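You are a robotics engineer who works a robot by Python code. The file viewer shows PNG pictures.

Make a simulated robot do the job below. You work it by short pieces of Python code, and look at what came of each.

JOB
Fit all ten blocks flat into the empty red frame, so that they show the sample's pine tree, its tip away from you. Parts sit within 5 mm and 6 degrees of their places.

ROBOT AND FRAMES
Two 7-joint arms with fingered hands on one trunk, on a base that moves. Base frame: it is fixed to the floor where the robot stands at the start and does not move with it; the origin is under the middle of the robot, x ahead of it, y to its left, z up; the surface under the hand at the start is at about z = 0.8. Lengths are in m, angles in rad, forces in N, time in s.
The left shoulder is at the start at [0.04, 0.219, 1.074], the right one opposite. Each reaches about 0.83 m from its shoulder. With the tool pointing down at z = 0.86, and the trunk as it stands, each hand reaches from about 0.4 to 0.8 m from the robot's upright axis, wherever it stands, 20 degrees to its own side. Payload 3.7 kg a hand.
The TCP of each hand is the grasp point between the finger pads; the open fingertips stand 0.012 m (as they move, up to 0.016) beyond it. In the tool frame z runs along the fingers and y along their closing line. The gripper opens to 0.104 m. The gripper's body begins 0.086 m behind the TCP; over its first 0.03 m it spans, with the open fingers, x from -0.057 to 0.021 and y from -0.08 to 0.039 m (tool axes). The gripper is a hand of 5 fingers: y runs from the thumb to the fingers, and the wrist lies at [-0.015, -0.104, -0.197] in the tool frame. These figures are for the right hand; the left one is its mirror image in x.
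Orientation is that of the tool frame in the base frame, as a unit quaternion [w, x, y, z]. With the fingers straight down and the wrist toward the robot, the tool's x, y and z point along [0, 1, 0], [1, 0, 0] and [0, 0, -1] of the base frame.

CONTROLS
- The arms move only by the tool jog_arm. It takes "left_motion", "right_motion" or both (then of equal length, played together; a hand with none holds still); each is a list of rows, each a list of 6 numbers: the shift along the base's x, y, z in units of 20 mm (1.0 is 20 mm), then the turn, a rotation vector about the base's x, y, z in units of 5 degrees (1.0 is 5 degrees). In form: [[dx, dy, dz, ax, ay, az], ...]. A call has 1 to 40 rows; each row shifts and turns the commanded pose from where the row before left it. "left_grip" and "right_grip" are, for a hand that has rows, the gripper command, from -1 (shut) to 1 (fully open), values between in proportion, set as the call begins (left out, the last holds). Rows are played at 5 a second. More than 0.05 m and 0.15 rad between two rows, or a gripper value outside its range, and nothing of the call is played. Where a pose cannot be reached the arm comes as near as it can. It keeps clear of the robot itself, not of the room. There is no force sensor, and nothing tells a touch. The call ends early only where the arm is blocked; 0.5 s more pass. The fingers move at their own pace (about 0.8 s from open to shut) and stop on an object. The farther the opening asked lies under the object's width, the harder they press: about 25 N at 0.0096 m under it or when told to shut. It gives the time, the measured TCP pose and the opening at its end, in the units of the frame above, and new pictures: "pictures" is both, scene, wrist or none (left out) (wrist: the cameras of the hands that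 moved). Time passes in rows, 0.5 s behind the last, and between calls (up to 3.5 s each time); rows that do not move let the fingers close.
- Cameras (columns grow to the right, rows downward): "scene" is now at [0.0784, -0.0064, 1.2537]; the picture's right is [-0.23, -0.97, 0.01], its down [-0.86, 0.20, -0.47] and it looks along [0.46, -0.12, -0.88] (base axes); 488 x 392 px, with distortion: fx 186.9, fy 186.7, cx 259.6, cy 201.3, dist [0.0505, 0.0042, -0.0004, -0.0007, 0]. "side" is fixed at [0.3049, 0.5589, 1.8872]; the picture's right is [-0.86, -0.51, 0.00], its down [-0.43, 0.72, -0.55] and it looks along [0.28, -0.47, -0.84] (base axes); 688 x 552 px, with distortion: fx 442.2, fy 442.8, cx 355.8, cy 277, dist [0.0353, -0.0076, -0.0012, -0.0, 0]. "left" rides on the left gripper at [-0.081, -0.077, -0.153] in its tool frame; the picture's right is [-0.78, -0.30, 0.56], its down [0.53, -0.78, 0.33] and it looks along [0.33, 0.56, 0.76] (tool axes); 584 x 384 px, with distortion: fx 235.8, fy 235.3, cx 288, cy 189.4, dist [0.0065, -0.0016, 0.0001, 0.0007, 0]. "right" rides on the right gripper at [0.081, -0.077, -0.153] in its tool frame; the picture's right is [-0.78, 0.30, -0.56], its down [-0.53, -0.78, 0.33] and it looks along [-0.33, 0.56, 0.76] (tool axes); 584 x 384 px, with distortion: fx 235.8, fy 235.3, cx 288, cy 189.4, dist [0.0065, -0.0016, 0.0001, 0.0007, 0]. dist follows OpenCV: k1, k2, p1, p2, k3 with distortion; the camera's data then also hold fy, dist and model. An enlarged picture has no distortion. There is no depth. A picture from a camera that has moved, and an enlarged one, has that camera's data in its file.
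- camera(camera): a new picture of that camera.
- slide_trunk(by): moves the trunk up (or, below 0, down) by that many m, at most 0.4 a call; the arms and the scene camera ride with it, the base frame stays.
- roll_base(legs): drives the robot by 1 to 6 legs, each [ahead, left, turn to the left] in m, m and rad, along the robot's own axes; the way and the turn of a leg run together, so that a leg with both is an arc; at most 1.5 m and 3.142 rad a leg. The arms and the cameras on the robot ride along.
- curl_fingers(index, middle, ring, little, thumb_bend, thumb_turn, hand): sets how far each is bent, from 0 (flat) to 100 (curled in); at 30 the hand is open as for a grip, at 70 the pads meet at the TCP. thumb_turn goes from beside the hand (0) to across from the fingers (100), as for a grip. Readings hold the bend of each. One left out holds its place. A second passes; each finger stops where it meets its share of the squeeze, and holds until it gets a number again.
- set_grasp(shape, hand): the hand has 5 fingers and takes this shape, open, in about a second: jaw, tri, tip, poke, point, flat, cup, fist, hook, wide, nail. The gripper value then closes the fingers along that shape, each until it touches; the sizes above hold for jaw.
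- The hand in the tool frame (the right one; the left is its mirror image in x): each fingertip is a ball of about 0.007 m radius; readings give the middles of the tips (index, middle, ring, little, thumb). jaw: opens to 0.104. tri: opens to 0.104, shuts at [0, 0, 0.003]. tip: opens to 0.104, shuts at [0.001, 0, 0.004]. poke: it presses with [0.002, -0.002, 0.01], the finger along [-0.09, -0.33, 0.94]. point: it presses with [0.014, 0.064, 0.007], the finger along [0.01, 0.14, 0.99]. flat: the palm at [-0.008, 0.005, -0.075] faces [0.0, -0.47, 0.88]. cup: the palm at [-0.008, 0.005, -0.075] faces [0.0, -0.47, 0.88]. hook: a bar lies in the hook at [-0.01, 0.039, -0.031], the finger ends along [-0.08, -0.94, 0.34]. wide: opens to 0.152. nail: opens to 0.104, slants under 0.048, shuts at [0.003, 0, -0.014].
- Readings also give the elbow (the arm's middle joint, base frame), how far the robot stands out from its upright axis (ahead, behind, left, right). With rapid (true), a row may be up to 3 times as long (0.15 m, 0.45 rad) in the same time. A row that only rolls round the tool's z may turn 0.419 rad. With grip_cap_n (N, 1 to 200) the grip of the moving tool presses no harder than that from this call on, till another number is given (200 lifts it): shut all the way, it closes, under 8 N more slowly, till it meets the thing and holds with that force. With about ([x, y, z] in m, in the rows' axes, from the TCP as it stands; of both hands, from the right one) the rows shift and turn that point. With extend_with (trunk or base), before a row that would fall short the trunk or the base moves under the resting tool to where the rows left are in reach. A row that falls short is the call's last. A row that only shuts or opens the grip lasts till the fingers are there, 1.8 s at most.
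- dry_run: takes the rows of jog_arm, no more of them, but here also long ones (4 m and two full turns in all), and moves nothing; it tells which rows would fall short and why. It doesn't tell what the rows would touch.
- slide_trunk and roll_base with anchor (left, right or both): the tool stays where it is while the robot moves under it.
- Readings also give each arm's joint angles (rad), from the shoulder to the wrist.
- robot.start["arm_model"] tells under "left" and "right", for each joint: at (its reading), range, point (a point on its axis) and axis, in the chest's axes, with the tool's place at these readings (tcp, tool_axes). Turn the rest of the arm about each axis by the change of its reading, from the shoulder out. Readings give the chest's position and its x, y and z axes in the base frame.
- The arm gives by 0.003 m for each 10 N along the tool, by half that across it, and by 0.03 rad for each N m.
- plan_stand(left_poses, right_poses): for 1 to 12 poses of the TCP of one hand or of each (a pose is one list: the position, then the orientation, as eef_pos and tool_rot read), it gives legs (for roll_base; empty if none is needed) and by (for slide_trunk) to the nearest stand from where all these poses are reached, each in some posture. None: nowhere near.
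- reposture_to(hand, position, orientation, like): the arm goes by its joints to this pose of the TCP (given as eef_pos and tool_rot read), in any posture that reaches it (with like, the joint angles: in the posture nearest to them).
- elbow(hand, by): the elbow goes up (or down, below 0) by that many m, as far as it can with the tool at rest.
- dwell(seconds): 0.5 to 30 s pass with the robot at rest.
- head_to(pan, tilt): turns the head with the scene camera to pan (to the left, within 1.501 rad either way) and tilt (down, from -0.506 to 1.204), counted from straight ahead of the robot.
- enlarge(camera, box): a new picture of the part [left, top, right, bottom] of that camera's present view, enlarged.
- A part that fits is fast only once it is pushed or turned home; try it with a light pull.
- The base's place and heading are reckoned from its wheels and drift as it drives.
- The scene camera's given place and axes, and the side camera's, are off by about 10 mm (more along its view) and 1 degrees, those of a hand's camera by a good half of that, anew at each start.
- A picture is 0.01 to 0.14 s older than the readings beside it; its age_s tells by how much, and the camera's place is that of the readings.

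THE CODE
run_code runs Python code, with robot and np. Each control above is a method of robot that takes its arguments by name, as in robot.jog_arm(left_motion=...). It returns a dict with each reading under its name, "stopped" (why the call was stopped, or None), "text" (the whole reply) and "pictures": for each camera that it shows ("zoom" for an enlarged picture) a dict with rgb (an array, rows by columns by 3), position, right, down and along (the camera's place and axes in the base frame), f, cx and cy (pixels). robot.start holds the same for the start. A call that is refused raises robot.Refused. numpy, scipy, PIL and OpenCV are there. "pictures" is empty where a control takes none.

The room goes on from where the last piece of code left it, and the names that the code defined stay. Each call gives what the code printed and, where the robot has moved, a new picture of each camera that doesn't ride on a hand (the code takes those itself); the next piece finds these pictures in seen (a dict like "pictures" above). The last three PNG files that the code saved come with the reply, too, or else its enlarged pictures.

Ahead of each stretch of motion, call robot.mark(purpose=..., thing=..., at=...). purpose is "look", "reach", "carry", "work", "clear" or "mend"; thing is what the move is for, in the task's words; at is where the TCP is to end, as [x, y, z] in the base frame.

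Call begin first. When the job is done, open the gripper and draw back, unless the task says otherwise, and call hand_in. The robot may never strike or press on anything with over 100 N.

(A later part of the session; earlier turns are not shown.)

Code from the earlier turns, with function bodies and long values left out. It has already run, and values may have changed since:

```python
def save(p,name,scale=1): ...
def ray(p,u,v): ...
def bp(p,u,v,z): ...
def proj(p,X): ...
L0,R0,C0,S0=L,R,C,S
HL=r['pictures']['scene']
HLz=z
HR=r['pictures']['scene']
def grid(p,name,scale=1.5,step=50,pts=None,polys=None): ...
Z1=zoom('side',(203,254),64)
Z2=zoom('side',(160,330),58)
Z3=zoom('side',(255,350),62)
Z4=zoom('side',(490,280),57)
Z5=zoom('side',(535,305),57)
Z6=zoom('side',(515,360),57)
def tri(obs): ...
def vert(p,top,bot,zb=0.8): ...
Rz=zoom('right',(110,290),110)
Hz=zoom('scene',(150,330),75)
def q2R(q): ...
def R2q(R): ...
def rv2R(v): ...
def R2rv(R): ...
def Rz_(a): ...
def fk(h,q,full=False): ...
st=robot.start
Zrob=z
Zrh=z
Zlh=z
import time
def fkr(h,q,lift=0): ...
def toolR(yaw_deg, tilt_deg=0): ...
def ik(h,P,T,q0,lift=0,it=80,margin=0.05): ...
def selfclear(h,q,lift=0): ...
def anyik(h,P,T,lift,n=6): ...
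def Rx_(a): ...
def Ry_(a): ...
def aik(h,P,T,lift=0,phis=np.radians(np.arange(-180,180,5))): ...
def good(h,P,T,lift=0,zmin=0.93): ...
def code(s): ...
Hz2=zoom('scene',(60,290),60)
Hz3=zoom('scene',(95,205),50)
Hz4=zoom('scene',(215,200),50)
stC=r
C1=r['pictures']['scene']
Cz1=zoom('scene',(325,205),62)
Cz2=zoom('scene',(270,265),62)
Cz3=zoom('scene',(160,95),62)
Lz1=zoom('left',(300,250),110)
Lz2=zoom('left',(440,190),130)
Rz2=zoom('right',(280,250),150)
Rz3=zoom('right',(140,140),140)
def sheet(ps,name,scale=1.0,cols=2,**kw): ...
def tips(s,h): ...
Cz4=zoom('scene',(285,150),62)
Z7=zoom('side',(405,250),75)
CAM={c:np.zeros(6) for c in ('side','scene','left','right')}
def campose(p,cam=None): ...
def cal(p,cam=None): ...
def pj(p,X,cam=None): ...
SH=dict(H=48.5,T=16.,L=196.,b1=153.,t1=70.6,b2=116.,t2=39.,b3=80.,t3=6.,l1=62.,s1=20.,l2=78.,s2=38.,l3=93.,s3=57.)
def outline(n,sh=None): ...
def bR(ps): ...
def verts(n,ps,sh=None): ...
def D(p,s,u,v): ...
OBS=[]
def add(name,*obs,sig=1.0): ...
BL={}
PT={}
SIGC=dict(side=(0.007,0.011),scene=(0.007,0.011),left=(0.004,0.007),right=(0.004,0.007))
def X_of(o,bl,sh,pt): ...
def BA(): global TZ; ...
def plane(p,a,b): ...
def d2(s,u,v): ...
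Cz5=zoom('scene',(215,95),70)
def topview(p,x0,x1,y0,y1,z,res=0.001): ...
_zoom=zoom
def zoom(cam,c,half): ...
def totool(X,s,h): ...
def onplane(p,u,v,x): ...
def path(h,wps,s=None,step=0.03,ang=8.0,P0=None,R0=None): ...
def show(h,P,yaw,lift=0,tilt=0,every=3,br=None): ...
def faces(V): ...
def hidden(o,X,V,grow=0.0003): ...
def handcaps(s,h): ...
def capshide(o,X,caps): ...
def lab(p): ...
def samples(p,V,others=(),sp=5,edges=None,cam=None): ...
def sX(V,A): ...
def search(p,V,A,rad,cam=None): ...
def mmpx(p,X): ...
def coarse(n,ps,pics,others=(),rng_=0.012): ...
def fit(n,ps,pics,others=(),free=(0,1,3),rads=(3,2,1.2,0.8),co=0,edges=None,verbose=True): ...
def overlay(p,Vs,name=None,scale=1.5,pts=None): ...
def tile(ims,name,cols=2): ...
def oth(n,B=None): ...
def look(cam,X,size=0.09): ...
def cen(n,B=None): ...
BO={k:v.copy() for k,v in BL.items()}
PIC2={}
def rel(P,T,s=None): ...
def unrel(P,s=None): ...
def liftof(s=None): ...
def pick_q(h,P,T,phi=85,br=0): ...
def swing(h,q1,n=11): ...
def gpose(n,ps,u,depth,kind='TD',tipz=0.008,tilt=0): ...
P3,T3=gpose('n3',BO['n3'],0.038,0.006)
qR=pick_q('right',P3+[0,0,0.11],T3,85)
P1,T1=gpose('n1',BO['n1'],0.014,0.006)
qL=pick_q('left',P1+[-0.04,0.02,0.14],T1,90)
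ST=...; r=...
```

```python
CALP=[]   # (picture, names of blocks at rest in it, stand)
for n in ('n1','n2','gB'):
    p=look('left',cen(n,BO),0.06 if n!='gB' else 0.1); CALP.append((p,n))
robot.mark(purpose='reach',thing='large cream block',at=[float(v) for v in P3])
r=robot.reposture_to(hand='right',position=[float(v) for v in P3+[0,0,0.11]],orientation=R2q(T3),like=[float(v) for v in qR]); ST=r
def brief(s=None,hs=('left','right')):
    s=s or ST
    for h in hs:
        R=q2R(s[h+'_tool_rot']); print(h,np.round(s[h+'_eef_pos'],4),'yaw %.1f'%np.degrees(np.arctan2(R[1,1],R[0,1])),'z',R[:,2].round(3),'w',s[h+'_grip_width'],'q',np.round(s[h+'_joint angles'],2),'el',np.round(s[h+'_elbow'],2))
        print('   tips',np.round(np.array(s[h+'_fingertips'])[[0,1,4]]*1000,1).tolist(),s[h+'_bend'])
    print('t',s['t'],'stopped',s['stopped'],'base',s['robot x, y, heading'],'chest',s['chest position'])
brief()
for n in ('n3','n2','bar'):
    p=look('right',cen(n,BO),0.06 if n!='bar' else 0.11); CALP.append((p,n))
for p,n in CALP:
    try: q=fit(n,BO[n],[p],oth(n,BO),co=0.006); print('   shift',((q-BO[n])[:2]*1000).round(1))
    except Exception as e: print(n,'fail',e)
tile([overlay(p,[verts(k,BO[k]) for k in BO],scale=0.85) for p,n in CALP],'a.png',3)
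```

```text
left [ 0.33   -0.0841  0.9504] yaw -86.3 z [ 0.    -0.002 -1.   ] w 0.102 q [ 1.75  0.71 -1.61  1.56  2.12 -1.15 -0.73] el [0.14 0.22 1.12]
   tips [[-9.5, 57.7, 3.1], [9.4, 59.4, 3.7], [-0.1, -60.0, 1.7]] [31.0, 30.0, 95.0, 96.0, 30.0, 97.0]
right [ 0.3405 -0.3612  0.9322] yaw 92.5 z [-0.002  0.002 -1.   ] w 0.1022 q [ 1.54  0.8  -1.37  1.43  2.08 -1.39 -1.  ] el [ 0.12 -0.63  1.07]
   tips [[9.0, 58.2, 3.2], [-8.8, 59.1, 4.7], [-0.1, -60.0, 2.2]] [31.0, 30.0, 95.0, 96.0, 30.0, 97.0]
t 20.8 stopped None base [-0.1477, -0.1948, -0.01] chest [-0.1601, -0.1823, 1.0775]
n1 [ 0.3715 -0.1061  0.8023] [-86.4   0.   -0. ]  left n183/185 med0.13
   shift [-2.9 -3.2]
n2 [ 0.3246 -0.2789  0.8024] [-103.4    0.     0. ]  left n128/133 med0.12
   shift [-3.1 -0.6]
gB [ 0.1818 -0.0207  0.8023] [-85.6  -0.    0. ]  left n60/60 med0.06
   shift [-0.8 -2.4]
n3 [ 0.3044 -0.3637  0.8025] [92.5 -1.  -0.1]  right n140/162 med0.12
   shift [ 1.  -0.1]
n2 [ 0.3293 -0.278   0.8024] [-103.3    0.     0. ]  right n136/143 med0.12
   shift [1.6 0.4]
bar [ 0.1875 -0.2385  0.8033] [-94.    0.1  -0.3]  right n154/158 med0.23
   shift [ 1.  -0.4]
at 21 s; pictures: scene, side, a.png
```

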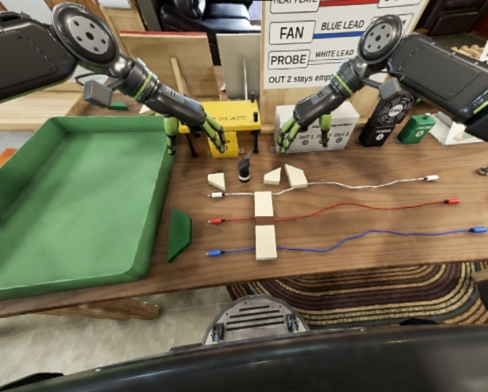

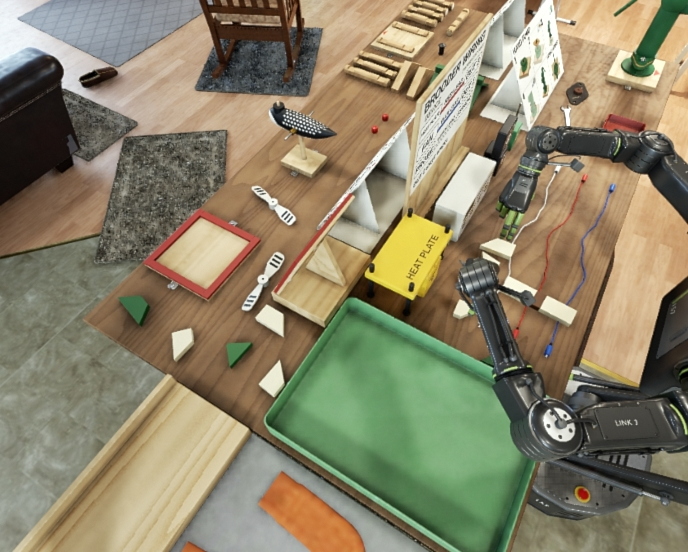

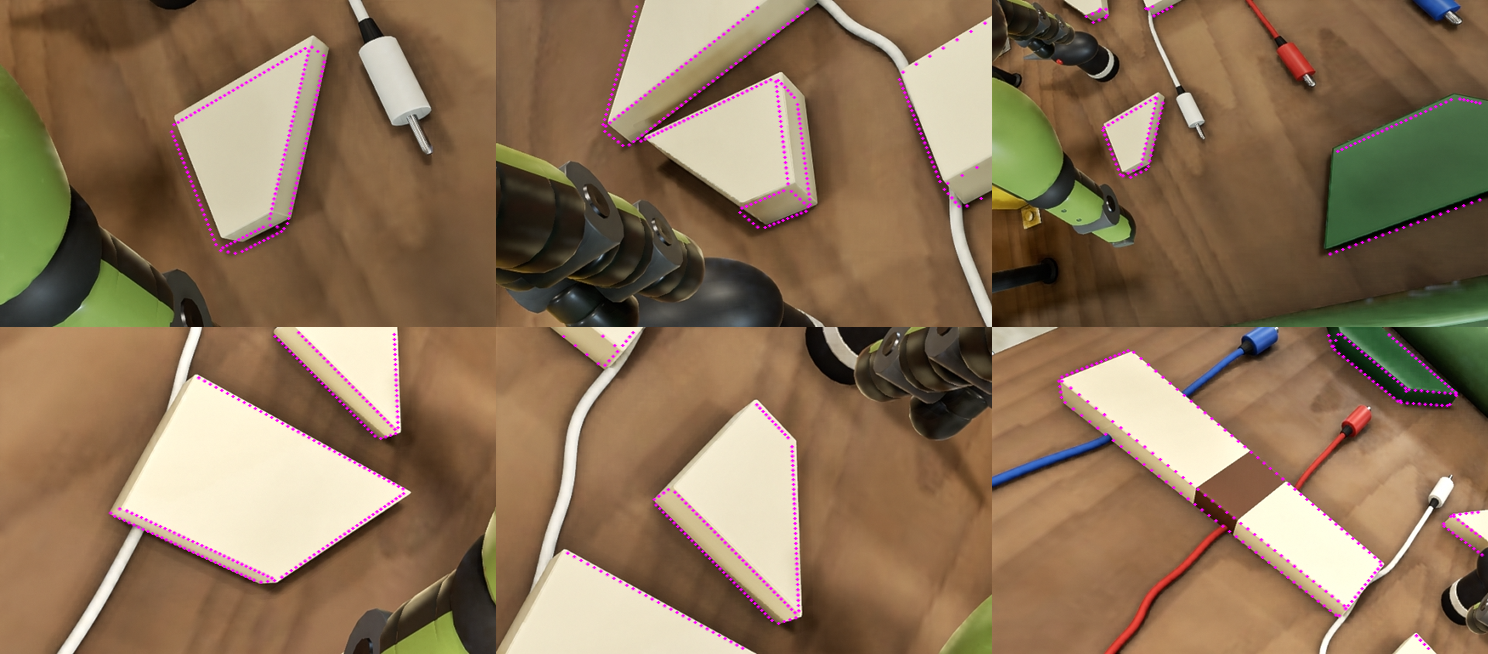

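```python
PAR={}; PRI={}; FAC=[]
def par(k,v,mean=None,sig=None):
    if k not in PAR: PAR[k]=np.array(v,float)
    if sig is not None: PRI[k]=(np.array(v if mean is None else mean,float),np.array(sig,float)*np.ones(len(PAR[k])))
    return k
for c in CAM: par(('cam',c),CAM[c],np.zeros(6),np.repeat(SIGC[c],3))
SN=list(SH); par('sh',[SH[k]/1000 for k in SN],sig=0.002); par('tz',[TZ],sig=0.01)
STAND=1; par(('G',0),np.zeros(6),sig=1e-6); par(('G',1),np.zeros(6),sig=[.005,.005,.0005,.001,.001,.005])
GC={0:np.zeros(3),1:np.array([-0.15,-0.2,0])}
def Gm(g,k): R=rv2R(g[3:]); return R,GC[k]+g[:3]-R@GC[k]      # world = R*odo+t
def vkey(p): return ('v',p['cam'],tuple(np.round(p['position'],4)),tuple(np.round(p['along'],4)))
def pkeys(p):
    if p['cam']=='side': return [('cam','side')]
    return [('cam',p['cam']),('G',p['G']),par(vkey(p),np.zeros(6),sig=[3e-4]*3+[1.5e-3]*3)]
def campose(p,cam=None):
    P=cam or PAR; d=P[('cam',p['cam'])]
    if '_R' not in p:
        U,_,Vt=np.linalg.svd(np.stack([p['right'],p['down'],p['along']],1).astype(float)); p['_R']=U@Vt; p['_v']=vkey(p)
    if p['cam']!='side' and p['_v'] in P: d=d+P[p['_v']]
    R=p['_R']; o=np.array(p['position'])+R@d[:3]; R=R@rv2R(d[3:])
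    if p['cam']!='side':
        k=p.get('G',STAND); Rg,tg=Gm(P[('G',k)],k); o=Rg@o+tg; R=Rg@R
    return o,R
def cal(p,cam=None):
    o,R=campose(p,cam); q={k:v for k,v in p.items() if k[0]!='_'}; q.update(position=o,right=R[:,0],down=R[:,1],along=R[:,2]); return q
def hand(h,s=None,k=None,P=None):
    s=s or ST; k=s.get('G',STAND) if k is None else k; Rg,tg=Gm((P or PAR)[('G',k)],k)
    return Rg@np.array(s[h+'_eef_pos'])+tg,Rg@q2R(s[h+'_tool_rot'])
def wtips(h,s=None):
    s=s or ST; P,R=hand(h,s); return P+np.array(s[h+'_fingertips'])@R.T
def odo(P,T):
    Rg,tg=Gm(PAR[('G',STAND)],STAND); return Rg.T@(np.array(P)-tg),Rg.T@T
_hc=handcaps
def handcaps(s,h):
    k=s.get('G',STAND); Rg,tg=Gm(PAR[('G',k)],k); return [(Rg@a+tg,Rg@b+tg,r) for a,b,r in _hc(s,h)]
def zoom(cam,c,half):
    p=_zoom(cam,c,half); p['cam']=cam; p['st']=ST; p['G']=STAND; ST['G']=STAND; return p
stC['G']=0
old=[Z1,Z2,Z3,Z4,Z5,Z6,Z7,Zrob,Zrh,Zlh,S0,Hz,Hz2,Hz3,Hz4,Cz1,Cz2,Cz3,Cz4,Cz5,C0,C1,HL,HR,HLz,Lz1,Lz2,L0,Rz,Rz2,Rz3,R0]
for p in old: p['G']=0
for p in list(PIC2.values())+[p for p,n in CALP]: p['G']=1; p['st']['G']=1
def shd(P): return dict(zip(SN,P['sh']*1000))
def inst(n,e,ps,level=0,loose=False):
    k=('b',n,e)
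    if k not in PAR:
        par(k,ps)
        sz,st_=(5e-3,.05) if loose else (2e-4,1e-3)
        FAC.append(([k,'tz','sh'],lambda P,k=k:np.array([(P[k][2]-P['tz'][0]-level*P['sh'][1])/sz,P[k][4]/st_,P[k][5]/st_]),'flat'))
    return k
for n in BL: inst(n,0,BL[n],loose=n in('bar','n3'))
for k,v in PT.items(): par(('p',k),v)
def addpt(p,nm,u,v,sig):
    ks=pkeys(p)
    if not isinstance(nm,str): ks=ks+[('b',nm[0],0),'sh']; X=lambda P:verts(nm[0],P[('b',nm[0],0)],shd(P))[nm[1]]
    elif nm[0]!='@': ks=ks+[('p',nm)]; X=lambda P:P[('p',nm)]
    else:
        h='left' if nm[1]=='L' else 'right'; k=nm[3:]; s=p['st']; g=s.get('G',STAND)
        if ('G',g) not in ks: ks=ks+[('G',g)]
        if k in('thumb','index','middle'): loc=lambda P:np.array(s[h+'_fingertips'][dict(thumb=4,index=0,middle=1)[k]])
        else: ks=ks+[('p','@'+k)]; loc=lambda P:P[('p','@'+k)]*([-1,1,1] if h=='left' else 1)
        def X(P): a,R=hand(h,s,g,P); return a+R@loc(P)
    FAC.append((ks,lambda P:(pj(p,X(P),P)[0]-[u,v])/sig,(p['cam'],nm)))
for p,nm,u,v,sig in OBS:
    if isinstance(nm,str): addpt(p,nm,u,v,sig*1.3)
def addedge(p,k,others=(),co=0.006,ps=None):
    n=k[1]; ps=fit(n,PAR[k] if ps is None else ps,[p],others,co=co,verbose=False); ps=fit(n,ps,[p],others,free=range(6),rads=(1.2,0.8),verbose=False)
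    V=verts(n,ps); A=samples(p,V,others); kk=mmpx(p,ps[:3]); t,nn,w=search(p,V,A,max(2,0.7/kk))
    e=((pj(p,sX(V,A))-t)*nn).sum(1)*kk; g=(w>0.4)&(np.abs(e)<0.6); A,t,nn,w=A[g],t[g],nn[g],w[g]
    if len(A)<10: print('few',p['cam'],k); return
    key=A[:,0]*8+A[:,1]; cnt=np.array([(key==x).sum() for x in key]); W=w*np.sqrt(np.minimum(1,2.5/cnt))/np.hypot(0.2/kk,0.4)
    FAC.append((pkeys(p)+[k,'sh'],lambda P:((pj(p,sX(verts(n,P[k],shd(P)),A),P)-t)*nn).sum(1)*W,(p['cam'],k)))
def solve(it=5,show=True,fixed=()):
    global TZ
    ks=[k for k in PAR if k not in fixed]; ix={};i=0
    for k in ks: ix[k]=np.arange(i,i+len(PAR[k])); i+=len(PAR[k])
    for _ in range(it):
        H_=np.eye(i)*1e-3; g=np.zeros(i); cost=[]
        for fk_,f,nm in FAC:
            r0=f(PAR); J=[];ii=[]
            for k in fk_:
                if k not in ix: continue
                v=PAR[k]
                for j in range(len(v)):
                    o=v[j]; v[j]=o+1e-6; J.append((f(PAR)-r0)/1e-6); v[j]=o
                ii.append(ix[k])
            if not J: continue
            J=np.array(J).T; ii=np.concatenate(ii); c=(r0@r0); dof=min(len(r0),12); w=1/(1+c/(9*dof))
            H_[np.ix_(ii,ii)]+=w*J.T@J; g[ii]+=w*J.T@r0; cost.append((c/dof,nm))
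        for k,(m,s) in PRI.items():
            if k in ix: H_[ix[k],ix[k]]+=1/s**2; g[ix[k]]+=(PAR[k]-m)/s**2
        dx=-np.linalg.solve(H_,g)
        for k in ks: PAR[k]+=dx[ix[k]]
        if np.abs(dx).max()<2e-5: break
    SH.update(shd(PAR)); TZ=PAR['tz'][0]; sd=np.sqrt(np.diag(np.linalg.inv(H_)))
    if show:
        print('mean cost %.2f'%np.mean([c for c,_ in cost]),'worst',[(round(c,1),n) for c,n in sorted(cost,key=lambda a:-a[0])[:5]])
        print('TZ %.4f'%TZ,'+-',sd[ix['tz']].round(4) if 'tz' in ix else '', {k:round(float(v),1) for k,v in SH.items()})
        for k in ks:
            if k[0] in('cam','G') and k!=('G',0): print(k,(PAR[k][:3]*1000).round(1),np.degrees(PAR[k][3:]).round(2),'+-',(sd[ix[k]][:3]*1000).round(1))
t0=time.time()
for p,ns in [(Z2,'gM c1'),(Z3,'gT c2 c3'),(Z4,'n1 n2 n3'),(Z5,'bar'),(Z6,'gB'),(Rz,'n2 n3'),(Hz,'n2 n3'),(Cz1,'n1 n2 n3'),(Cz2,'gB'),(Cz3,'gM c1 gT c2')]+[(p,n) for n,p in PIC2.items()]+CALP:
    for n in ns.split(): addedge(p,('b',n,0),oth(n))
solve(); print(time.time()-t0)
for n in BL: BL[n]=PAR[('b',n,0)].copy(); print(n,BL[n][:3].round(4),np.degrees(BL[n][3:]).round(1))
```

```text
mean cost 0.22 worst [(np.float64(1.6), ('right', ('b', 'n2', 0))), (np.float64(1.0), ('left', '@L.thumb')), (np.float64(1.0), ('left', ('b', 'n2', 0))), (np.float64(0.9), ('scene', ('b', 'n1', 0))), (np.float64(0.9), ('scene', ('b', 'n1', 0)))]
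TZ 0.8034 +- [0.0011] {'H': 49.0, 'T': 16.8, 'L': 198.7, 'b1': 153.2, 't1': 71.1, 'b2': 117.6, 't2': 38.9, 'b3': 81.6, 't3': 7.2, 'l1': 62.7, 's1': 21.4, 'l2': 78.3, 's2': 38.9, 'l3': 94.4, 's3': 57.5}
('cam', 'side') [ 4.4 -2.1  3.7] [ 0.13 -0.12  0.11] +- [1.7 1.6 1.7]
('cam', 'scene') [5.6 0.6 6.3] [-1.02  0.34  0.28] +- [0.6 0.8 0.8]
('cam', 'left') [-5.8  2.5 -6.9] [ 0.56 -0.47 -0.  ] +- [0.8 0.9 0.8]
('cam', 'right') [ 2.8 -2.7  5.6] [ 0.46 -0.56  0.56] +- [0.8 0.9 0.8]
('G', 1) [1.  0.4 0.3] [-0.    0.01  0.13] +- [1.  1.1 0.4]
8.890510320663452
gM [1.134  0.341  0.8034] [254.7   0.    0. ]
c1 [0.9738 0.3364 0.8034] [47.4  0.   0. ]
gT [0.8193 0.3083 0.8032] [-4.6 -0.   0. ]
c2 [0.828  0.1821 0.8034] [88.1 -0.   0. ]
c3 [0.6828 0.3518 0.8033] [-5.3 -0.   0. ]
n1 [ 0.3735 -0.1035  0.8032] [-85.9  -0.    0. ]
n2 [ 0.3273 -0.2776  0.8034] [-103.3   -0.     0. ]
n3 [ 0.3032 -0.3628  0.8034] [92.5 -0.2 -0.1]
bar [ 0.1874 -0.2381  0.8036] [-94.2  -0.2  -0.1]
gB [ 0.1828 -0.0188  0.8034] [-85.2   0.    0. ]
at 21 s; pictures: none, as the robot has not moved
```

```python
def gv(w): return float(np.clip(w/0.052-1,-1,1))
def rows_for(h,wps,**kw): return path(h,[(*odo(w[0],w[1]),*w[2:]) for w in wps],**kw)
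def pad(a,b):
    n=max(len(a),len(b)); z=[[0.]*6]; return a+z*(n-len(a)),b+z*(n-len(b))
def go(left=None,right=None,lg=None,rg=None,cap=None,check=True,quiet=False,pre=0,post=0,**kw):
    global ST
    a={}; z=[[0.]*6]
    if left is not None: a['left_motion']=z*pre+(rows_for('left',left,**kw) if len(left) else z)+z*post
    if right is not None: a['right_motion']=z*pre+(rows_for('right',right,**kw) if len(right) else z)+z*post
    if len(a)==2: a['left_motion'],a['right_motion']=pad(a['left_motion'],a['right_motion'])
    if check and (left or right):
        d=robot.dry_run(**a)
        if any('fall short' in k and 'row' in str(v) for k,v in d.items() if k!='text'): raise RuntimeError(d['text'])
    if lg is not None: a['left_grip']=lg
    if rg is not None: a['right_grip']=rg
    if cap is not None: a['grip_cap_n']=cap
    ST=robot.jog_arm(**a); ST['G']=STAND
    if not quiet: brief(hs=[h for h,w in (('left',left),('right',right)) if w is not None])
    if ST['stopped']: raise RuntimeError(ST['stopped'])
    return ST
def mark(purpose,thing,P): robot.mark(purpose=purpose,thing=thing,at=[round(float(v),4) for v in odo(P,np.eye(3))[0]])
P1,T1=gpose('n1',BL['n1'],0.014,0.006); P3,T3=gpose('n3',BL['n3'],0.038,0.006)
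d=robot.dry_run(left_motion=rows_for('left',[(P1+[0,0,0.06],T1),(P1,T1)])); print({k:v for k,v in d.items() if k!='text'})
mark('reach','small and large cream blocks',P3)
go(left=[(P1+[0,0,0.07],T1,0.025),(P1+[0,0,0.035],T1,0.02)],right=[(P3+[0,0,0.07],T3,0.015),(P3+[0,0,0.035],T3,0.02)],lg=gv(0.062),rg=gv(0.062))
a=look('scene',P1+[0,0,0.05],0.09); b=look('scene',P3+[0,0,0.05],0.09); c=look('left',cen('n1'),0.06); d=look('right',cen('n3'),0.06)
Vs=[verts(k,BL[k]) for k in BL]
tile([overlay(a,Vs,scale=1.3,pts=wtips('left')),overlay(b,Vs,scale=1.3,pts=wtips('right')),overlay(c,Vs,scale=1.3,pts=wtips('left')),overlay(d,Vs,scale=1.3,pts=wtips('right'))],'a.png')
for p,n in ((c,'n1'),(d,'n3')): q=fit(n,BL[n],[p],oth(n),co=0.004); print('   shift',((q-BL[n])[:2]*1000).round(1))
```

```text
{'stopped': None, 'every row is in reach': '', 'left fingertips at the last pose, as now bent (base frame)': [[0.354, -0.164, 0.819], [0.372, -0.164, 0.818], [0.384, -0.097, 0.877], [0.395, -0.095, 0.883], [0.355, -0.046, 0.82]], 'pictures': {}}
left [ 0.3593 -0.1049  0.858 ] yaw -86.3 z [ 0.    -0.004 -1.   ] w 0.0617 q [ 1.57  0.61 -1.65  1.43  2.05 -1.02 -0.83] el [0.16 0.19 1.07]
   tips [[-8.6, 38.1, 4.4], [9.5, 38.5, 3.8], [0.5, -39.2, 3.0]] [46.0, 46.0, 95.0, 96.0, 46.0, 99.0]
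right [ 0.343  -0.3629  0.8557] yaw 92.5 z [-0.     0.002 -1.   ] w 0.062 q [ 1.42  0.81 -1.43  1.43  2.04 -1.26 -1.1 ] el [ 0.12 -0.63  1.04]
   tips [[9.1, 38.3, 4.0], [-8.2, 38.3, 4.8], [-0.1, -39.0, 3.4]] [46.0, 46.0, 95.0, 96.0, 46.0, 99.0]
t 22.9 stopped None base [-0.1477, -0.1948, -0.01] chest [-0.1597, -0.1818, 1.0762]
n1 [ 0.3735 -0.1025  0.8032] [-86.2  -0.    0. ]  left n163/164 med0.05
   shift [-0.  1.]
n3 [ 0.3035 -0.3639  0.8034] [92.4 -0.2 -0.1]  right n172/175 med0.09
   shift [ 0.3 -1.1]
at 23 s; pictures: scene, side, a.png
```

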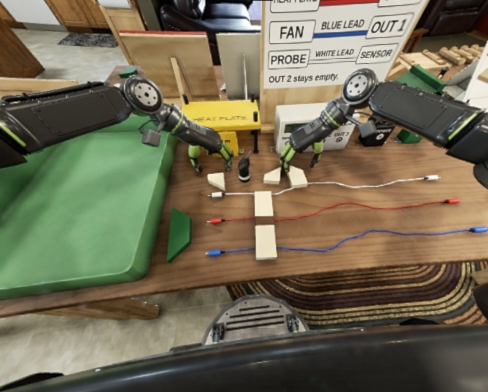

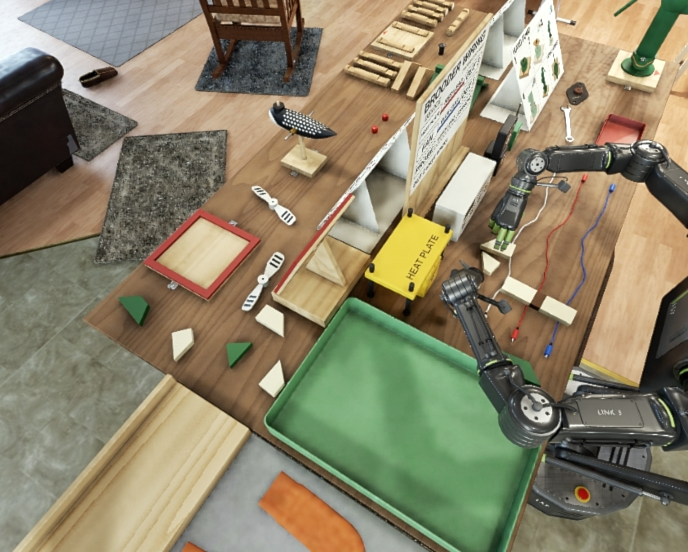

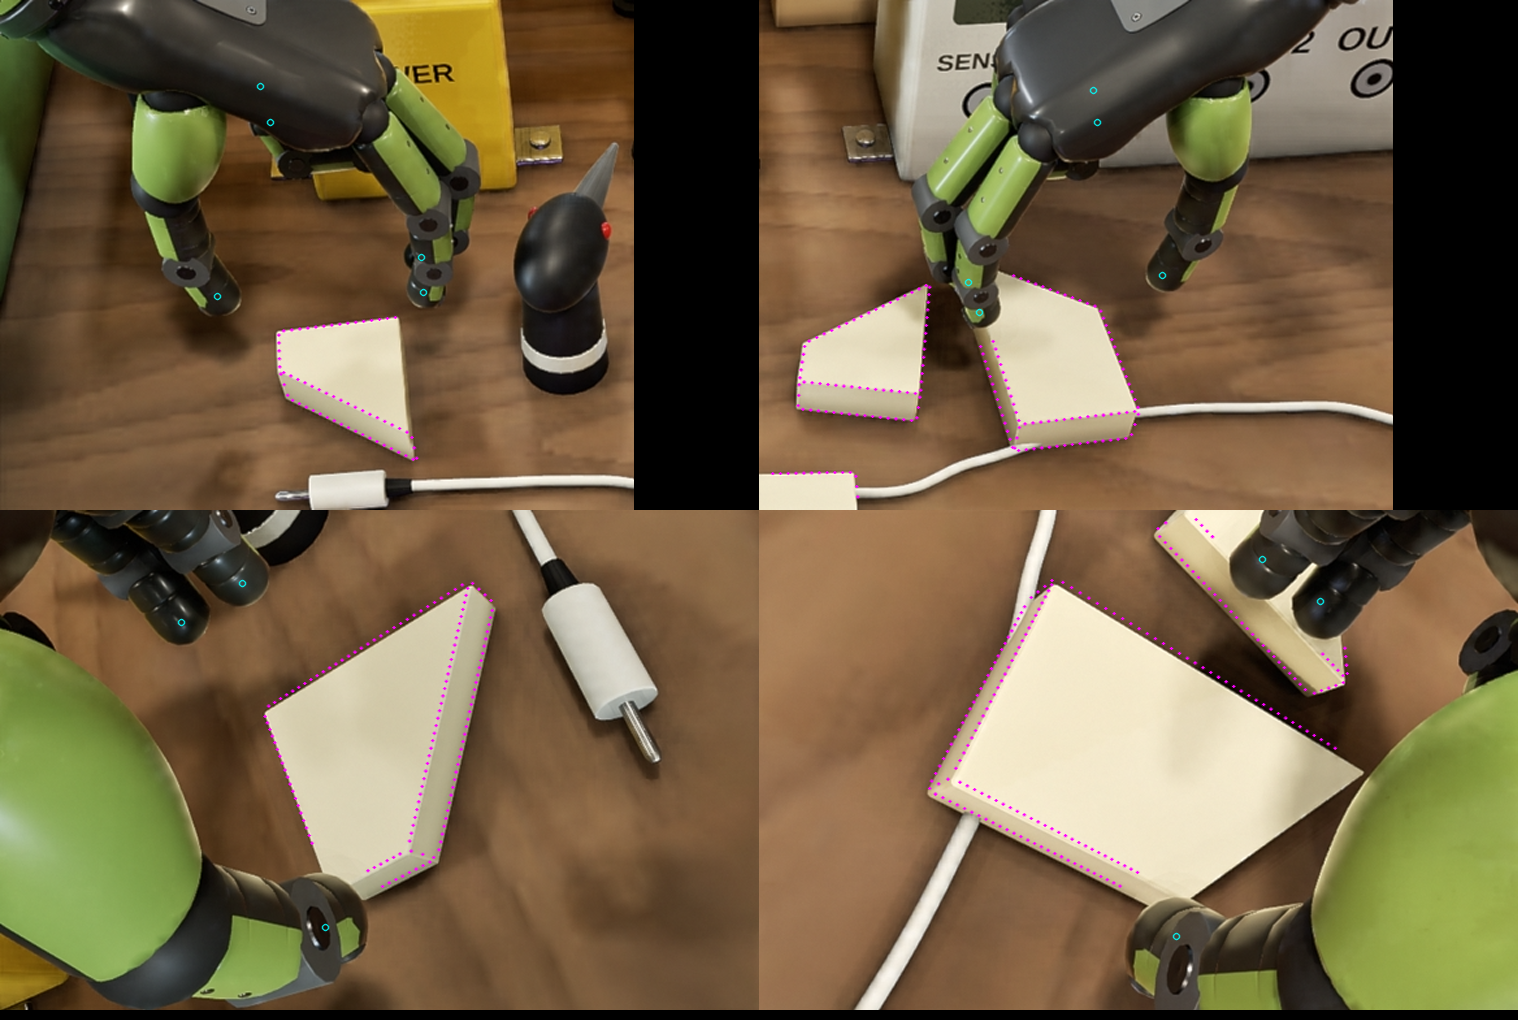

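```python
for p,nm,u,v in [(a,'@L.thumb',222,297),(a,'@L.index',425,290),(b,'@R.thumb',1164-759,272),(b,'@R.index',980-759,310),(c,'@L.index',241,579-510),(c,'@L.middle',181,616-510),(d,'@R.index',1258-759,570-510),(d,'@R.middle',1320-759,610-510)]:
    addpt(p,nm,*d2(1.3,u,v),3.0 if p['cam']=='scene' else 4.0)
for p,n in ((a,'n1'),(b,'n2'),(b,'n3'),(c,'n1'),(d,'n3')): addedge(p,('b',n,0),oth(n),co=0.003)
solve()
for n in BL: BL[n]=PAR[('b',n,0)].copy()
P1,T1=gpose('n1',BL['n1'],0.014,0.0065,tipz=0.004); P3,T3=gpose('n3',BL['n3'],0.038,0.0065,tipz=0.004); print(P1,P3)
go(left=[(P1,T1,0.012)],right=[(P3,T3,0.012)])
a=look('scene',P1,0.07); b=look('scene',P3,0.07); c=look('left',cen('n1'),0.06); d=look('right',cen('n3'),0.06)
Vs=[verts(k,BL[k]) for k in BL]
tile([overlay(a,Vs,scale=1.3,pts=wtips('left')),overlay(b,Vs,scale=1.3,pts=wtips('right')),overlay(c,Vs,scale=1.3,pts=wtips('left')),overlay(d,Vs,scale=1.3,pts=wtips('right'))],'a.png')
for p,n in ((c,'n1'),(d,'n3')): q=fit(n,BL[n],[p],oth(n),co=0.004); print('   shift',((q-BL[n])[:2]*1000).round(1))
```

```text
mean cost 0.25 worst [(np.float64(1.7), ('right', ('b', 'n2', 0))), (np.float64(1.4), ('left', '@L.thumb')), (np.float64(1.1), ('scene', '@L.thumb')), (np.float64(1.0), ('left', ('b', 'n2', 0))), (np.float64(0.9), ('scene', ('b', 'n1', 0)))]
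TZ 0.8025 +- [0.0008] {'H': 49.1, 'T': 16.9, 'L': 198.9, 'b1': 153.4, 't1': 71.3, 'b2': 117.8, 't2': 39.0, 'b3': 81.8, 't3': 7.2, 'l1': 62.8, 's1': 21.4, 'l2': 78.5, 's2': 39.0, 'l3': 94.5, 's3': 57.6}
('cam', 'side') [ 4.5 -1.9  2.4] [ 0.12 -0.16  0.11] +- [1.7 1.6 1.5]
('cam', 'scene') [5.5 0.8 6.4] [-1.02  0.33  0.27] +- [0.6 0.7 0.6]
('cam', 'left') [-5.7  3.  -7. ] [ 0.55 -0.48 -0.08] +- [0.7 0.8 0.6]
('cam', 'right') [ 3.1 -3.2  6.1] [ 0.44 -0.58  0.49] +- [0.7 0.7 0.6]
('G', 1) [ 1.  -0.5  0.4] [-0.03  0.    0.08] +- [0.9 1.  0.4]
[ 0.35992986 -0.10447739  0.81673526] [ 0.34149004 -0.3614722   0.81690244]
left [ 0.3588 -0.1032  0.814 ] yaw -85.9 z [ 0.002  0.006 -1.   ] w 0.0617 q [ 1.49  0.6  -1.66  1.42  2.   -0.96 -0.85] el [0.16 0.19 1.05]
   tips [[-8.6, 38.1, 4.4], [9.5, 38.5, 3.8], [0.5, -39.2, 3.0]] [46.0, 46.0, 95.0, 96.0, 46.0, 99.0]
right [ 0.3382 -0.3624  0.8167] yaw 92.3 z [-0.     0.002 -1.   ] w 0.062 q [ 1.34  0.81 -1.44  1.44  2.   -1.19 -1.12] el [ 0.11 -0.63  1.02]
   tips [[9.1, 38.3, 4.0], [-8.2, 38.3, 4.8], [-0.1, -39.0, 3.4]] [46.0, 46.0, 95.0, 96.0, 46.0, 99.0]
t 24.0 stopped None base [-0.1477, -0.1948, -0.01] chest [-0.1595, -0.1818, 1.0762]
n1 [ 0.3742 -0.1042  0.8024] [-86.2  -0.    0. ]  left n144/144 med0.09
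   shift [ 0.3 -0.8]
n3 [ 0.3075 -0.3659  0.8025] [90.2 -0.2 -0.1]  right n31/142 med0.33
   shift [ 3.9 -2.8]
at 24 s; pictures: scene, side, a.png
```

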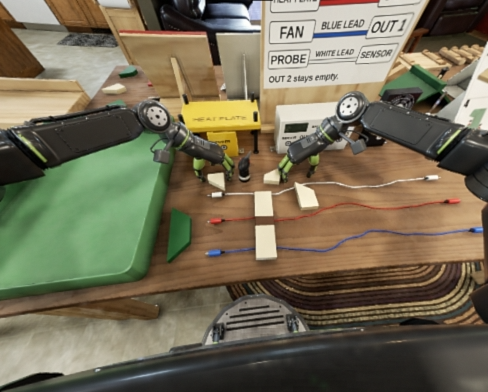

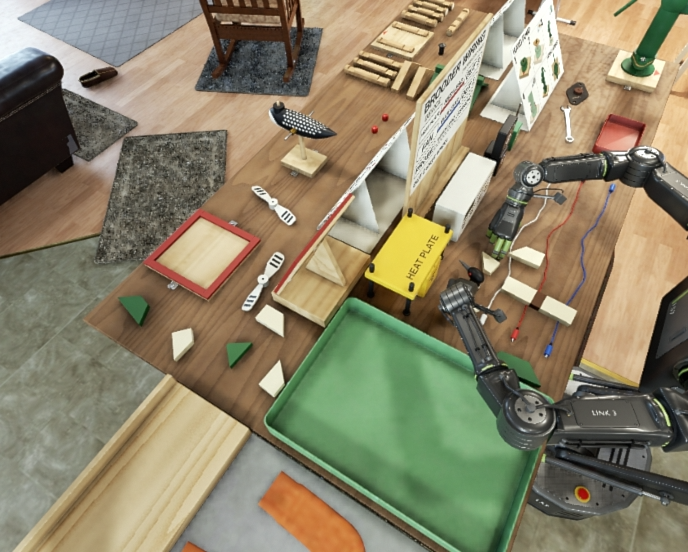

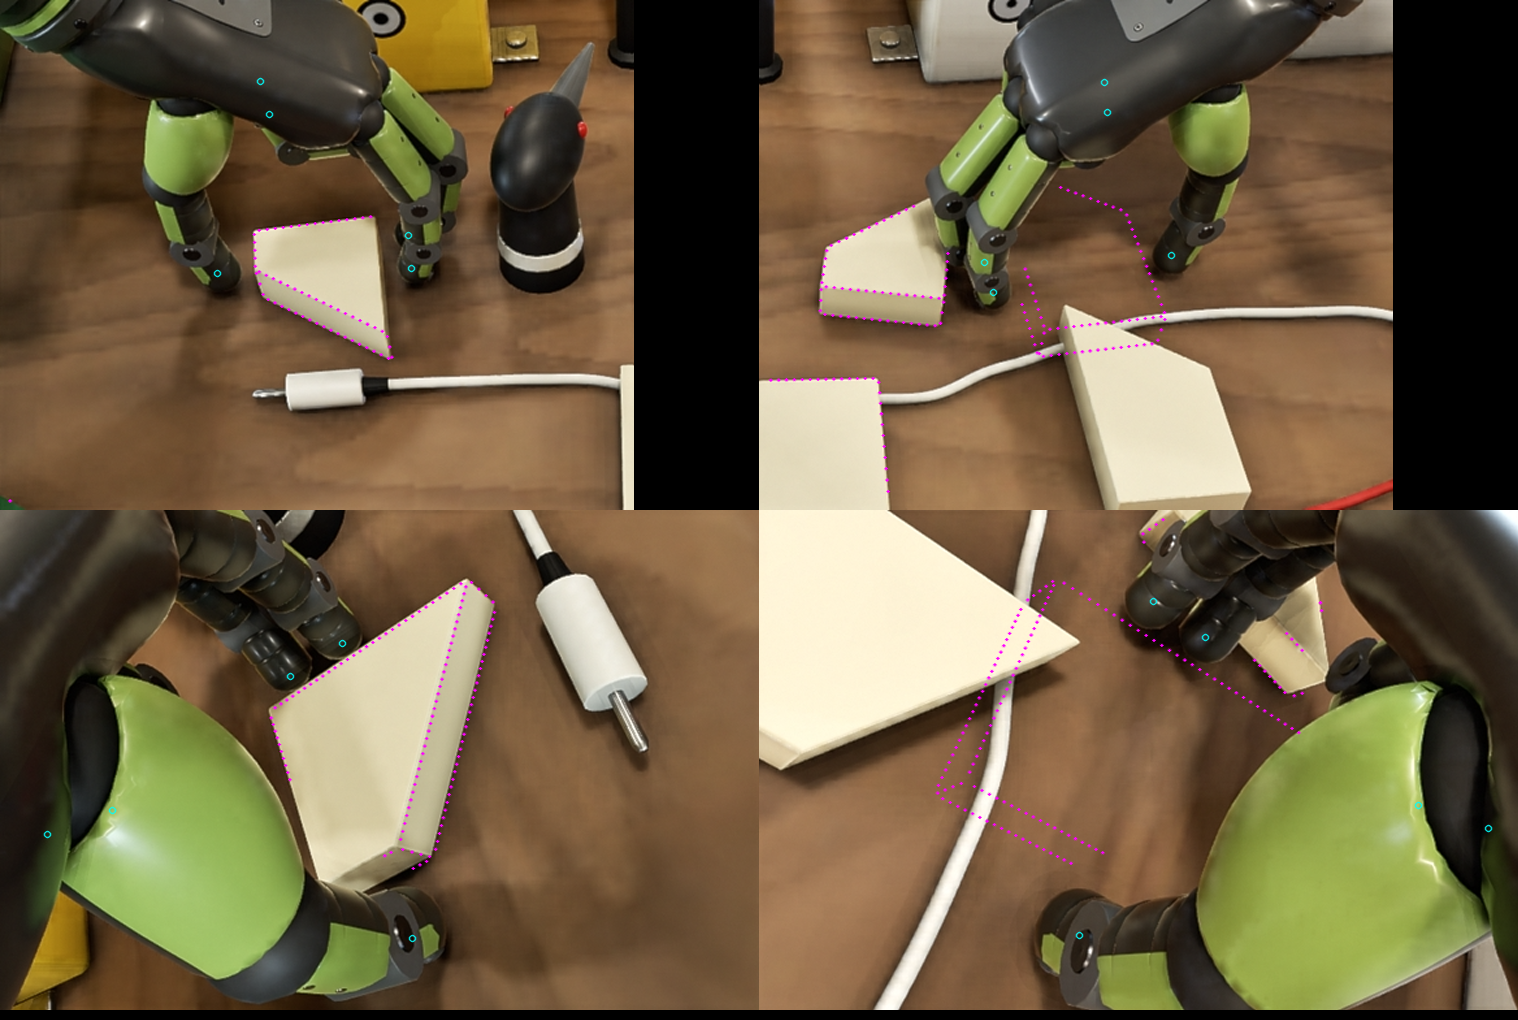

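```python
c_=robot.camera(camera='left'); print(c_.keys(), c_['text'])
def handfromcam(p):
    h=p['cam']; m=-1 if h=='left' else 1
    Rc=np.stack([p['right'],p['down'],p['along']],1); return p['position'],Rc
ref={}
for h,p0 in (('left',L0),('right',R0)):
    R=q2R(st[h+'_tool_rot']); ref[h]=(R.T@(p0['position']-np.array(st[h+'_eef_pos'])),R.T@np.stack([p0['right'],p0['down'],p0['along']],1)); print(ref[h][0])
for h,p in (('left',c),('right',d)):
    R=np.stack([p['right'],p['down'],p['along']],1)@ref[h][1].T; print(h,(p['position']-R@ref[h][0]).round(4),ST[h+'_eef_pos'])
g=BL['n3']+[-0.09,-0.012,0,0,0,0]
a=look('scene',g[:3]+[0.04,0,0],0.08); b=look('side',g[:3]+[0.04,0,0],0.08); e=look('right',g[:3]+[0.04,0,0],0.07)
g=fit('n3',g,[a,b],co=0.02,rads=(4,3,2,1)); g=fit('n3',g,[a,b,e],free=range(6))
for n in ('n2','bar','gB','gM','c1','gT','c2','c3'):
    q=fit(n,BL[n],[look('side',cen(n),0.1)],co=0.004,verbose=False); print(n,((q-BL[n])[:2]*1000).round(1),np.degrees(q[3]-BL[n][3]).round(1))
tile([overlay(p,[verts('n3',g)],scale=1.0) for p in (a,b,e)],'a.png')
```

```text
dict_keys(['stopped', 'text', 'taken', 'pictures']) taken
[-0.08207284 -0.07829982 -0.15322698]
[ 0.0814823  -0.0757823  -0.15402275]
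left [ 0.3593 -0.1068  0.8138] [0.3588, -0.1032, 0.814]
right [ 0.3375 -0.3629  0.8158] [0.3382, -0.3624, 0.8167]
n3 [ 0.2199 -0.3732  0.8025] [89.8 -0.2 -0.1]  scene n156/157 med0.12 side n148/148 med0.15
n3 [ 0.2195 -0.3727  0.8032] [89.7 -0.1  0.1]  scene n155/157 med0.08 side n148/148 med0.10 right n158/158 med0.08
n2 [-0.1  0.3] 0.1
bar [-0. -0.] 0.0
gB [0.2 0.5] 0.5
gM [0.  0.1] 0.0
c1 [-0.  0.] -0.0
gT [0.  0.1] -0.1
c2 [0.1 0.1] -0.1
c3 [-0.  -0.3] -0.1
at 24 s; pictures: a.png
```

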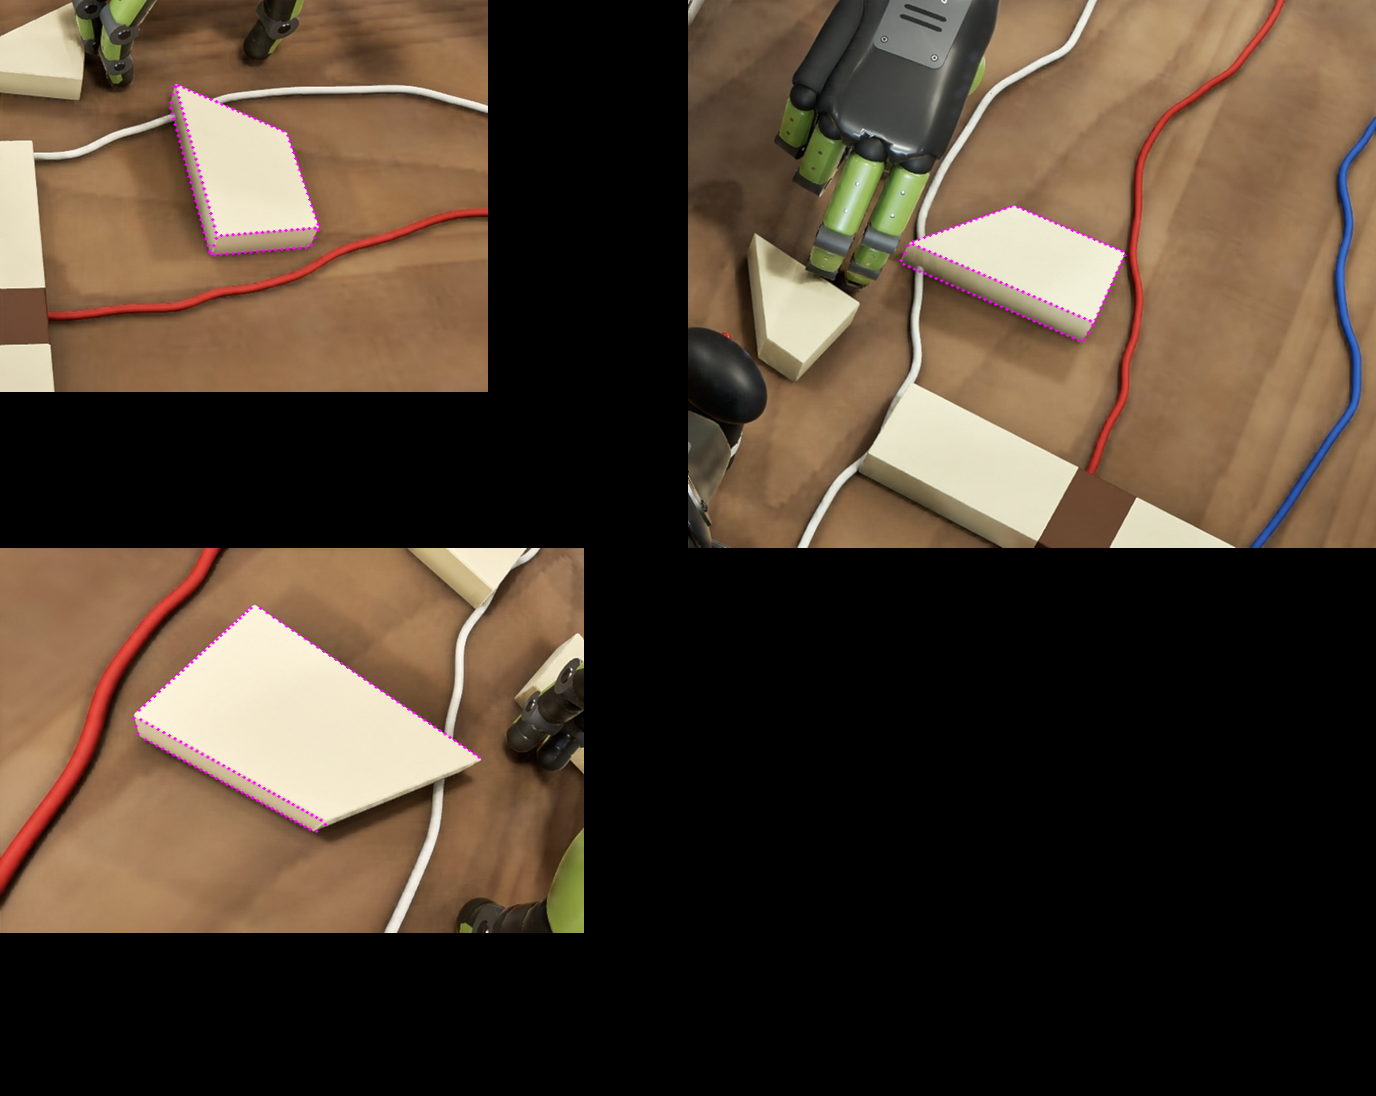

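```python
for k in PRI:
    if k[0]=='v': PRI[k]=(np.zeros(6),np.array([8e-4]*3+[3e-3]*3))
def pkeys(p):
    if p['cam']=='side': return [('cam','side')]
    return [('cam',p['cam']),('G',p['G']),par(vkey(p),np.zeros(6),sig=[8e-4]*3+[3e-3]*3)]
BL['n3']=g.copy(); k3=inst('n3',1,g)
for p in (a,b,e): addedge(p,k3,co=0.003)
addedge(c,('b','n1',0),co=0.003); addedge(look('right',cen('n2'),0.05),('b','n2',0),co=0.003)
addedge(look('left',cen('gB'),0.1),('b','gB',0),co=0.003); addedge(look('right',cen('bar'),0.11),('b','bar',0),co=0.003)
for n in ('n1','bar','gB'): addedge(look('scene',cen(n),0.11),('b',n,0),co=0.003)
for p,nm,u,v in [(c,'@L.index',333,630-510),(c,'@L.middle',283,663-510),(d,'@R.index',1155-759,598-510),(d,'@R.middle',1208-759,635-510)]: addpt(p,nm,*d2(1.3,u,v),4.0)
solve()
MNT={'left':(np.array([-0.081,-0.077,-0.153]),ref['left'][1]),'right':(np.array([0.081,-0.077,-0.153]),ref['right'][1])}
seen_=set()
for ks,f,nm in FAC:
    vs=[k for k in ks if k[0]=='v' and k[1]!='scene']
    if vs and vs[0] not in seen_:
        seen_.add(vs[0]); p=[cl.cell_contents for cl in f.__closure__ if isinstance(cl.cell_contents,dict) and 'rgb' in cl.cell_contents][0]; h=p['cam']
        R=p['_R']@MNT[h][1].T; Pn=p['position']-R@MNT[h][0]
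        v=PAR[vs[0]]; Rc=p['_R']@rv2R(v[3:]); Rt=Rc@MNT[h][1].T; Pt=p['position']+p['_R']@v[:3]-Rt@MNT[h][0]
        s=p.get('st',stC); print(h,'read',s[h+'_eef_pos'],'cam-read',((Pn-s[h+'_eef_pos'])*1000).round(1),'fit-read',((Pt-s[h+'_eef_pos'])*1000).round(1),np.degrees(R2rv(Rt@q2R(s[h+'_tool_rot']).T)).round(2))
print(robot.dry_run(left_motion=[[0]*6],right_motion=[[0]*6])['text']); print(tips(ST,'left').round(4)[[0,1,4]],tips(ST,'right').round(4)[[0,1,4]])
```

```text
mean cost 0.28 worst [(np.float64(2.3), ('left', ('b', 'n1', 0))), (np.float64(1.9), ('left', '@L.index')), (np.float64(1.7), ('right', ('b', 'n2', 0))), (np.float64(1.3), ('side', ('b', 'gB', 0))), (np.float64(1.2), ('left', '@L.middle'))]
TZ 0.8016 +- [0.0007] {'H': 49.2, 'T': 16.9, 'L': 199.3, 'b1': 153.9, 't1': 71.9, 'b2': 117.9, 't2': 39.0, 'b3': 81.9, 't3': 7.2, 'l1': 63.0, 's1': 21.4, 'l2': 78.6, 's2': 39.0, 'l3': 94.7, 's3': 57.6}
('cam', 'side') [ 3.6 -2.1  1.4] [ 0.11 -0.14  0.13] +- [1.6 1.5 1.7]
('cam', 'scene') [5.3 1.3 6.2] [-1.02  0.31  0.3 ] +- [0.8 0.8 0.9]
('cam', 'left') [-6.1  3.3 -7.5] [ 0.39 -0.25 -0.23] +- [0.8 0.8 0.8]
('cam', 'right') [ 2.5 -3.   6.4] [ 0.41 -0.47  0.47] +- [0.7 0.7 0.7]
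('G', 1) [ 1.  -1.3  0.4] [-0.01 -0.    0.09] +- [1.  1.2 0.4]
right read [0.4013, -0.3782, 1.0577] cam-read [1.2 0.4 1.1] fit-read [1.  0.3 1.1] [ 0.1   0.06 -0.1 ]
left read [0.5122, 0.0748, 1.0553] cam-read [-1.2 -1.   0.3] fit-read [ 0.5 -0.8 -0.2] [ 0.15 -0.14 -0.11]
right read [0.4013, -0.3782, 1.0577] cam-read [1.2 0.5 1.1] fit-read [1.1 0.4 1.1] [ 0.04  0.12 -0.06]
left read [0.3296, -0.0838, 0.9507] cam-read [-1.  -1.9 -0.7] fit-read [-0.3 -1.4 -0.9] [-0.06 -0.15 -0.24]
right read [0.3405, -0.3612, 0.9322] cam-read [-0.4  1.3  1.2] fit-read [-0.8  1.5  0.5] [0.02 0.13 0.39]
left read [0.3593, -0.1049, 0.858] cam-read [-0.9 -0.5 -0.4] fit-read [-0.7 -0.8 -0.5] [ 0.19 -0.07 -0.02]
right read [0.343, -0.3629, 0.8557] cam-read [-0.5 -0.7  0.6] fit-read [-0.9  0.2  1. ] [0.02 0.08 0.29]
right read [0.3382, -0.3624, 0.8167] cam-read [-1.2  0.7  0.1] fit-read [-1.   0.4  0. ] [-0.04 -0.04 -0.19]
left read [0.3588, -0.1032, 0.814] cam-read [-0.6 -2.3  0. ] fit-read [-1.6 -1.   1.1] [0.21 0.13 0.2 ]
every row is in reach
left fingertips at the last pose, as now bent (base frame): [[0.353, -0.144, 0.811], [0.371, -0.143, 0.811], [0.383, -0.097, 0.87], [0.394, -0.095, 0.877], [0.356, -0.067, 0.813]]
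right fingertips at the last pose, as now bent (base frame): [[0.327, -0.325, 0.812], [0.345, -0.324, 0.812], [0.363, -0.368, 0.871], [0.374, -0.369, 0.877], [0.339, -0.401, 0.813]]
[[ 0.353  -0.1418  0.8094]
 [ 0.3711 -0.1409  0.81  ]
 [ 0.3565 -0.064   0.8112]] [[ 0.3276 -0.3245  0.8128]
 [ 0.3449 -0.3238  0.812 ]
 [ 0.3399 -0.4014  0.8132]]
at 24 s; pictures: scene, side, 133_zoom.png, 135_zoom.png, 137_zoom.png
```

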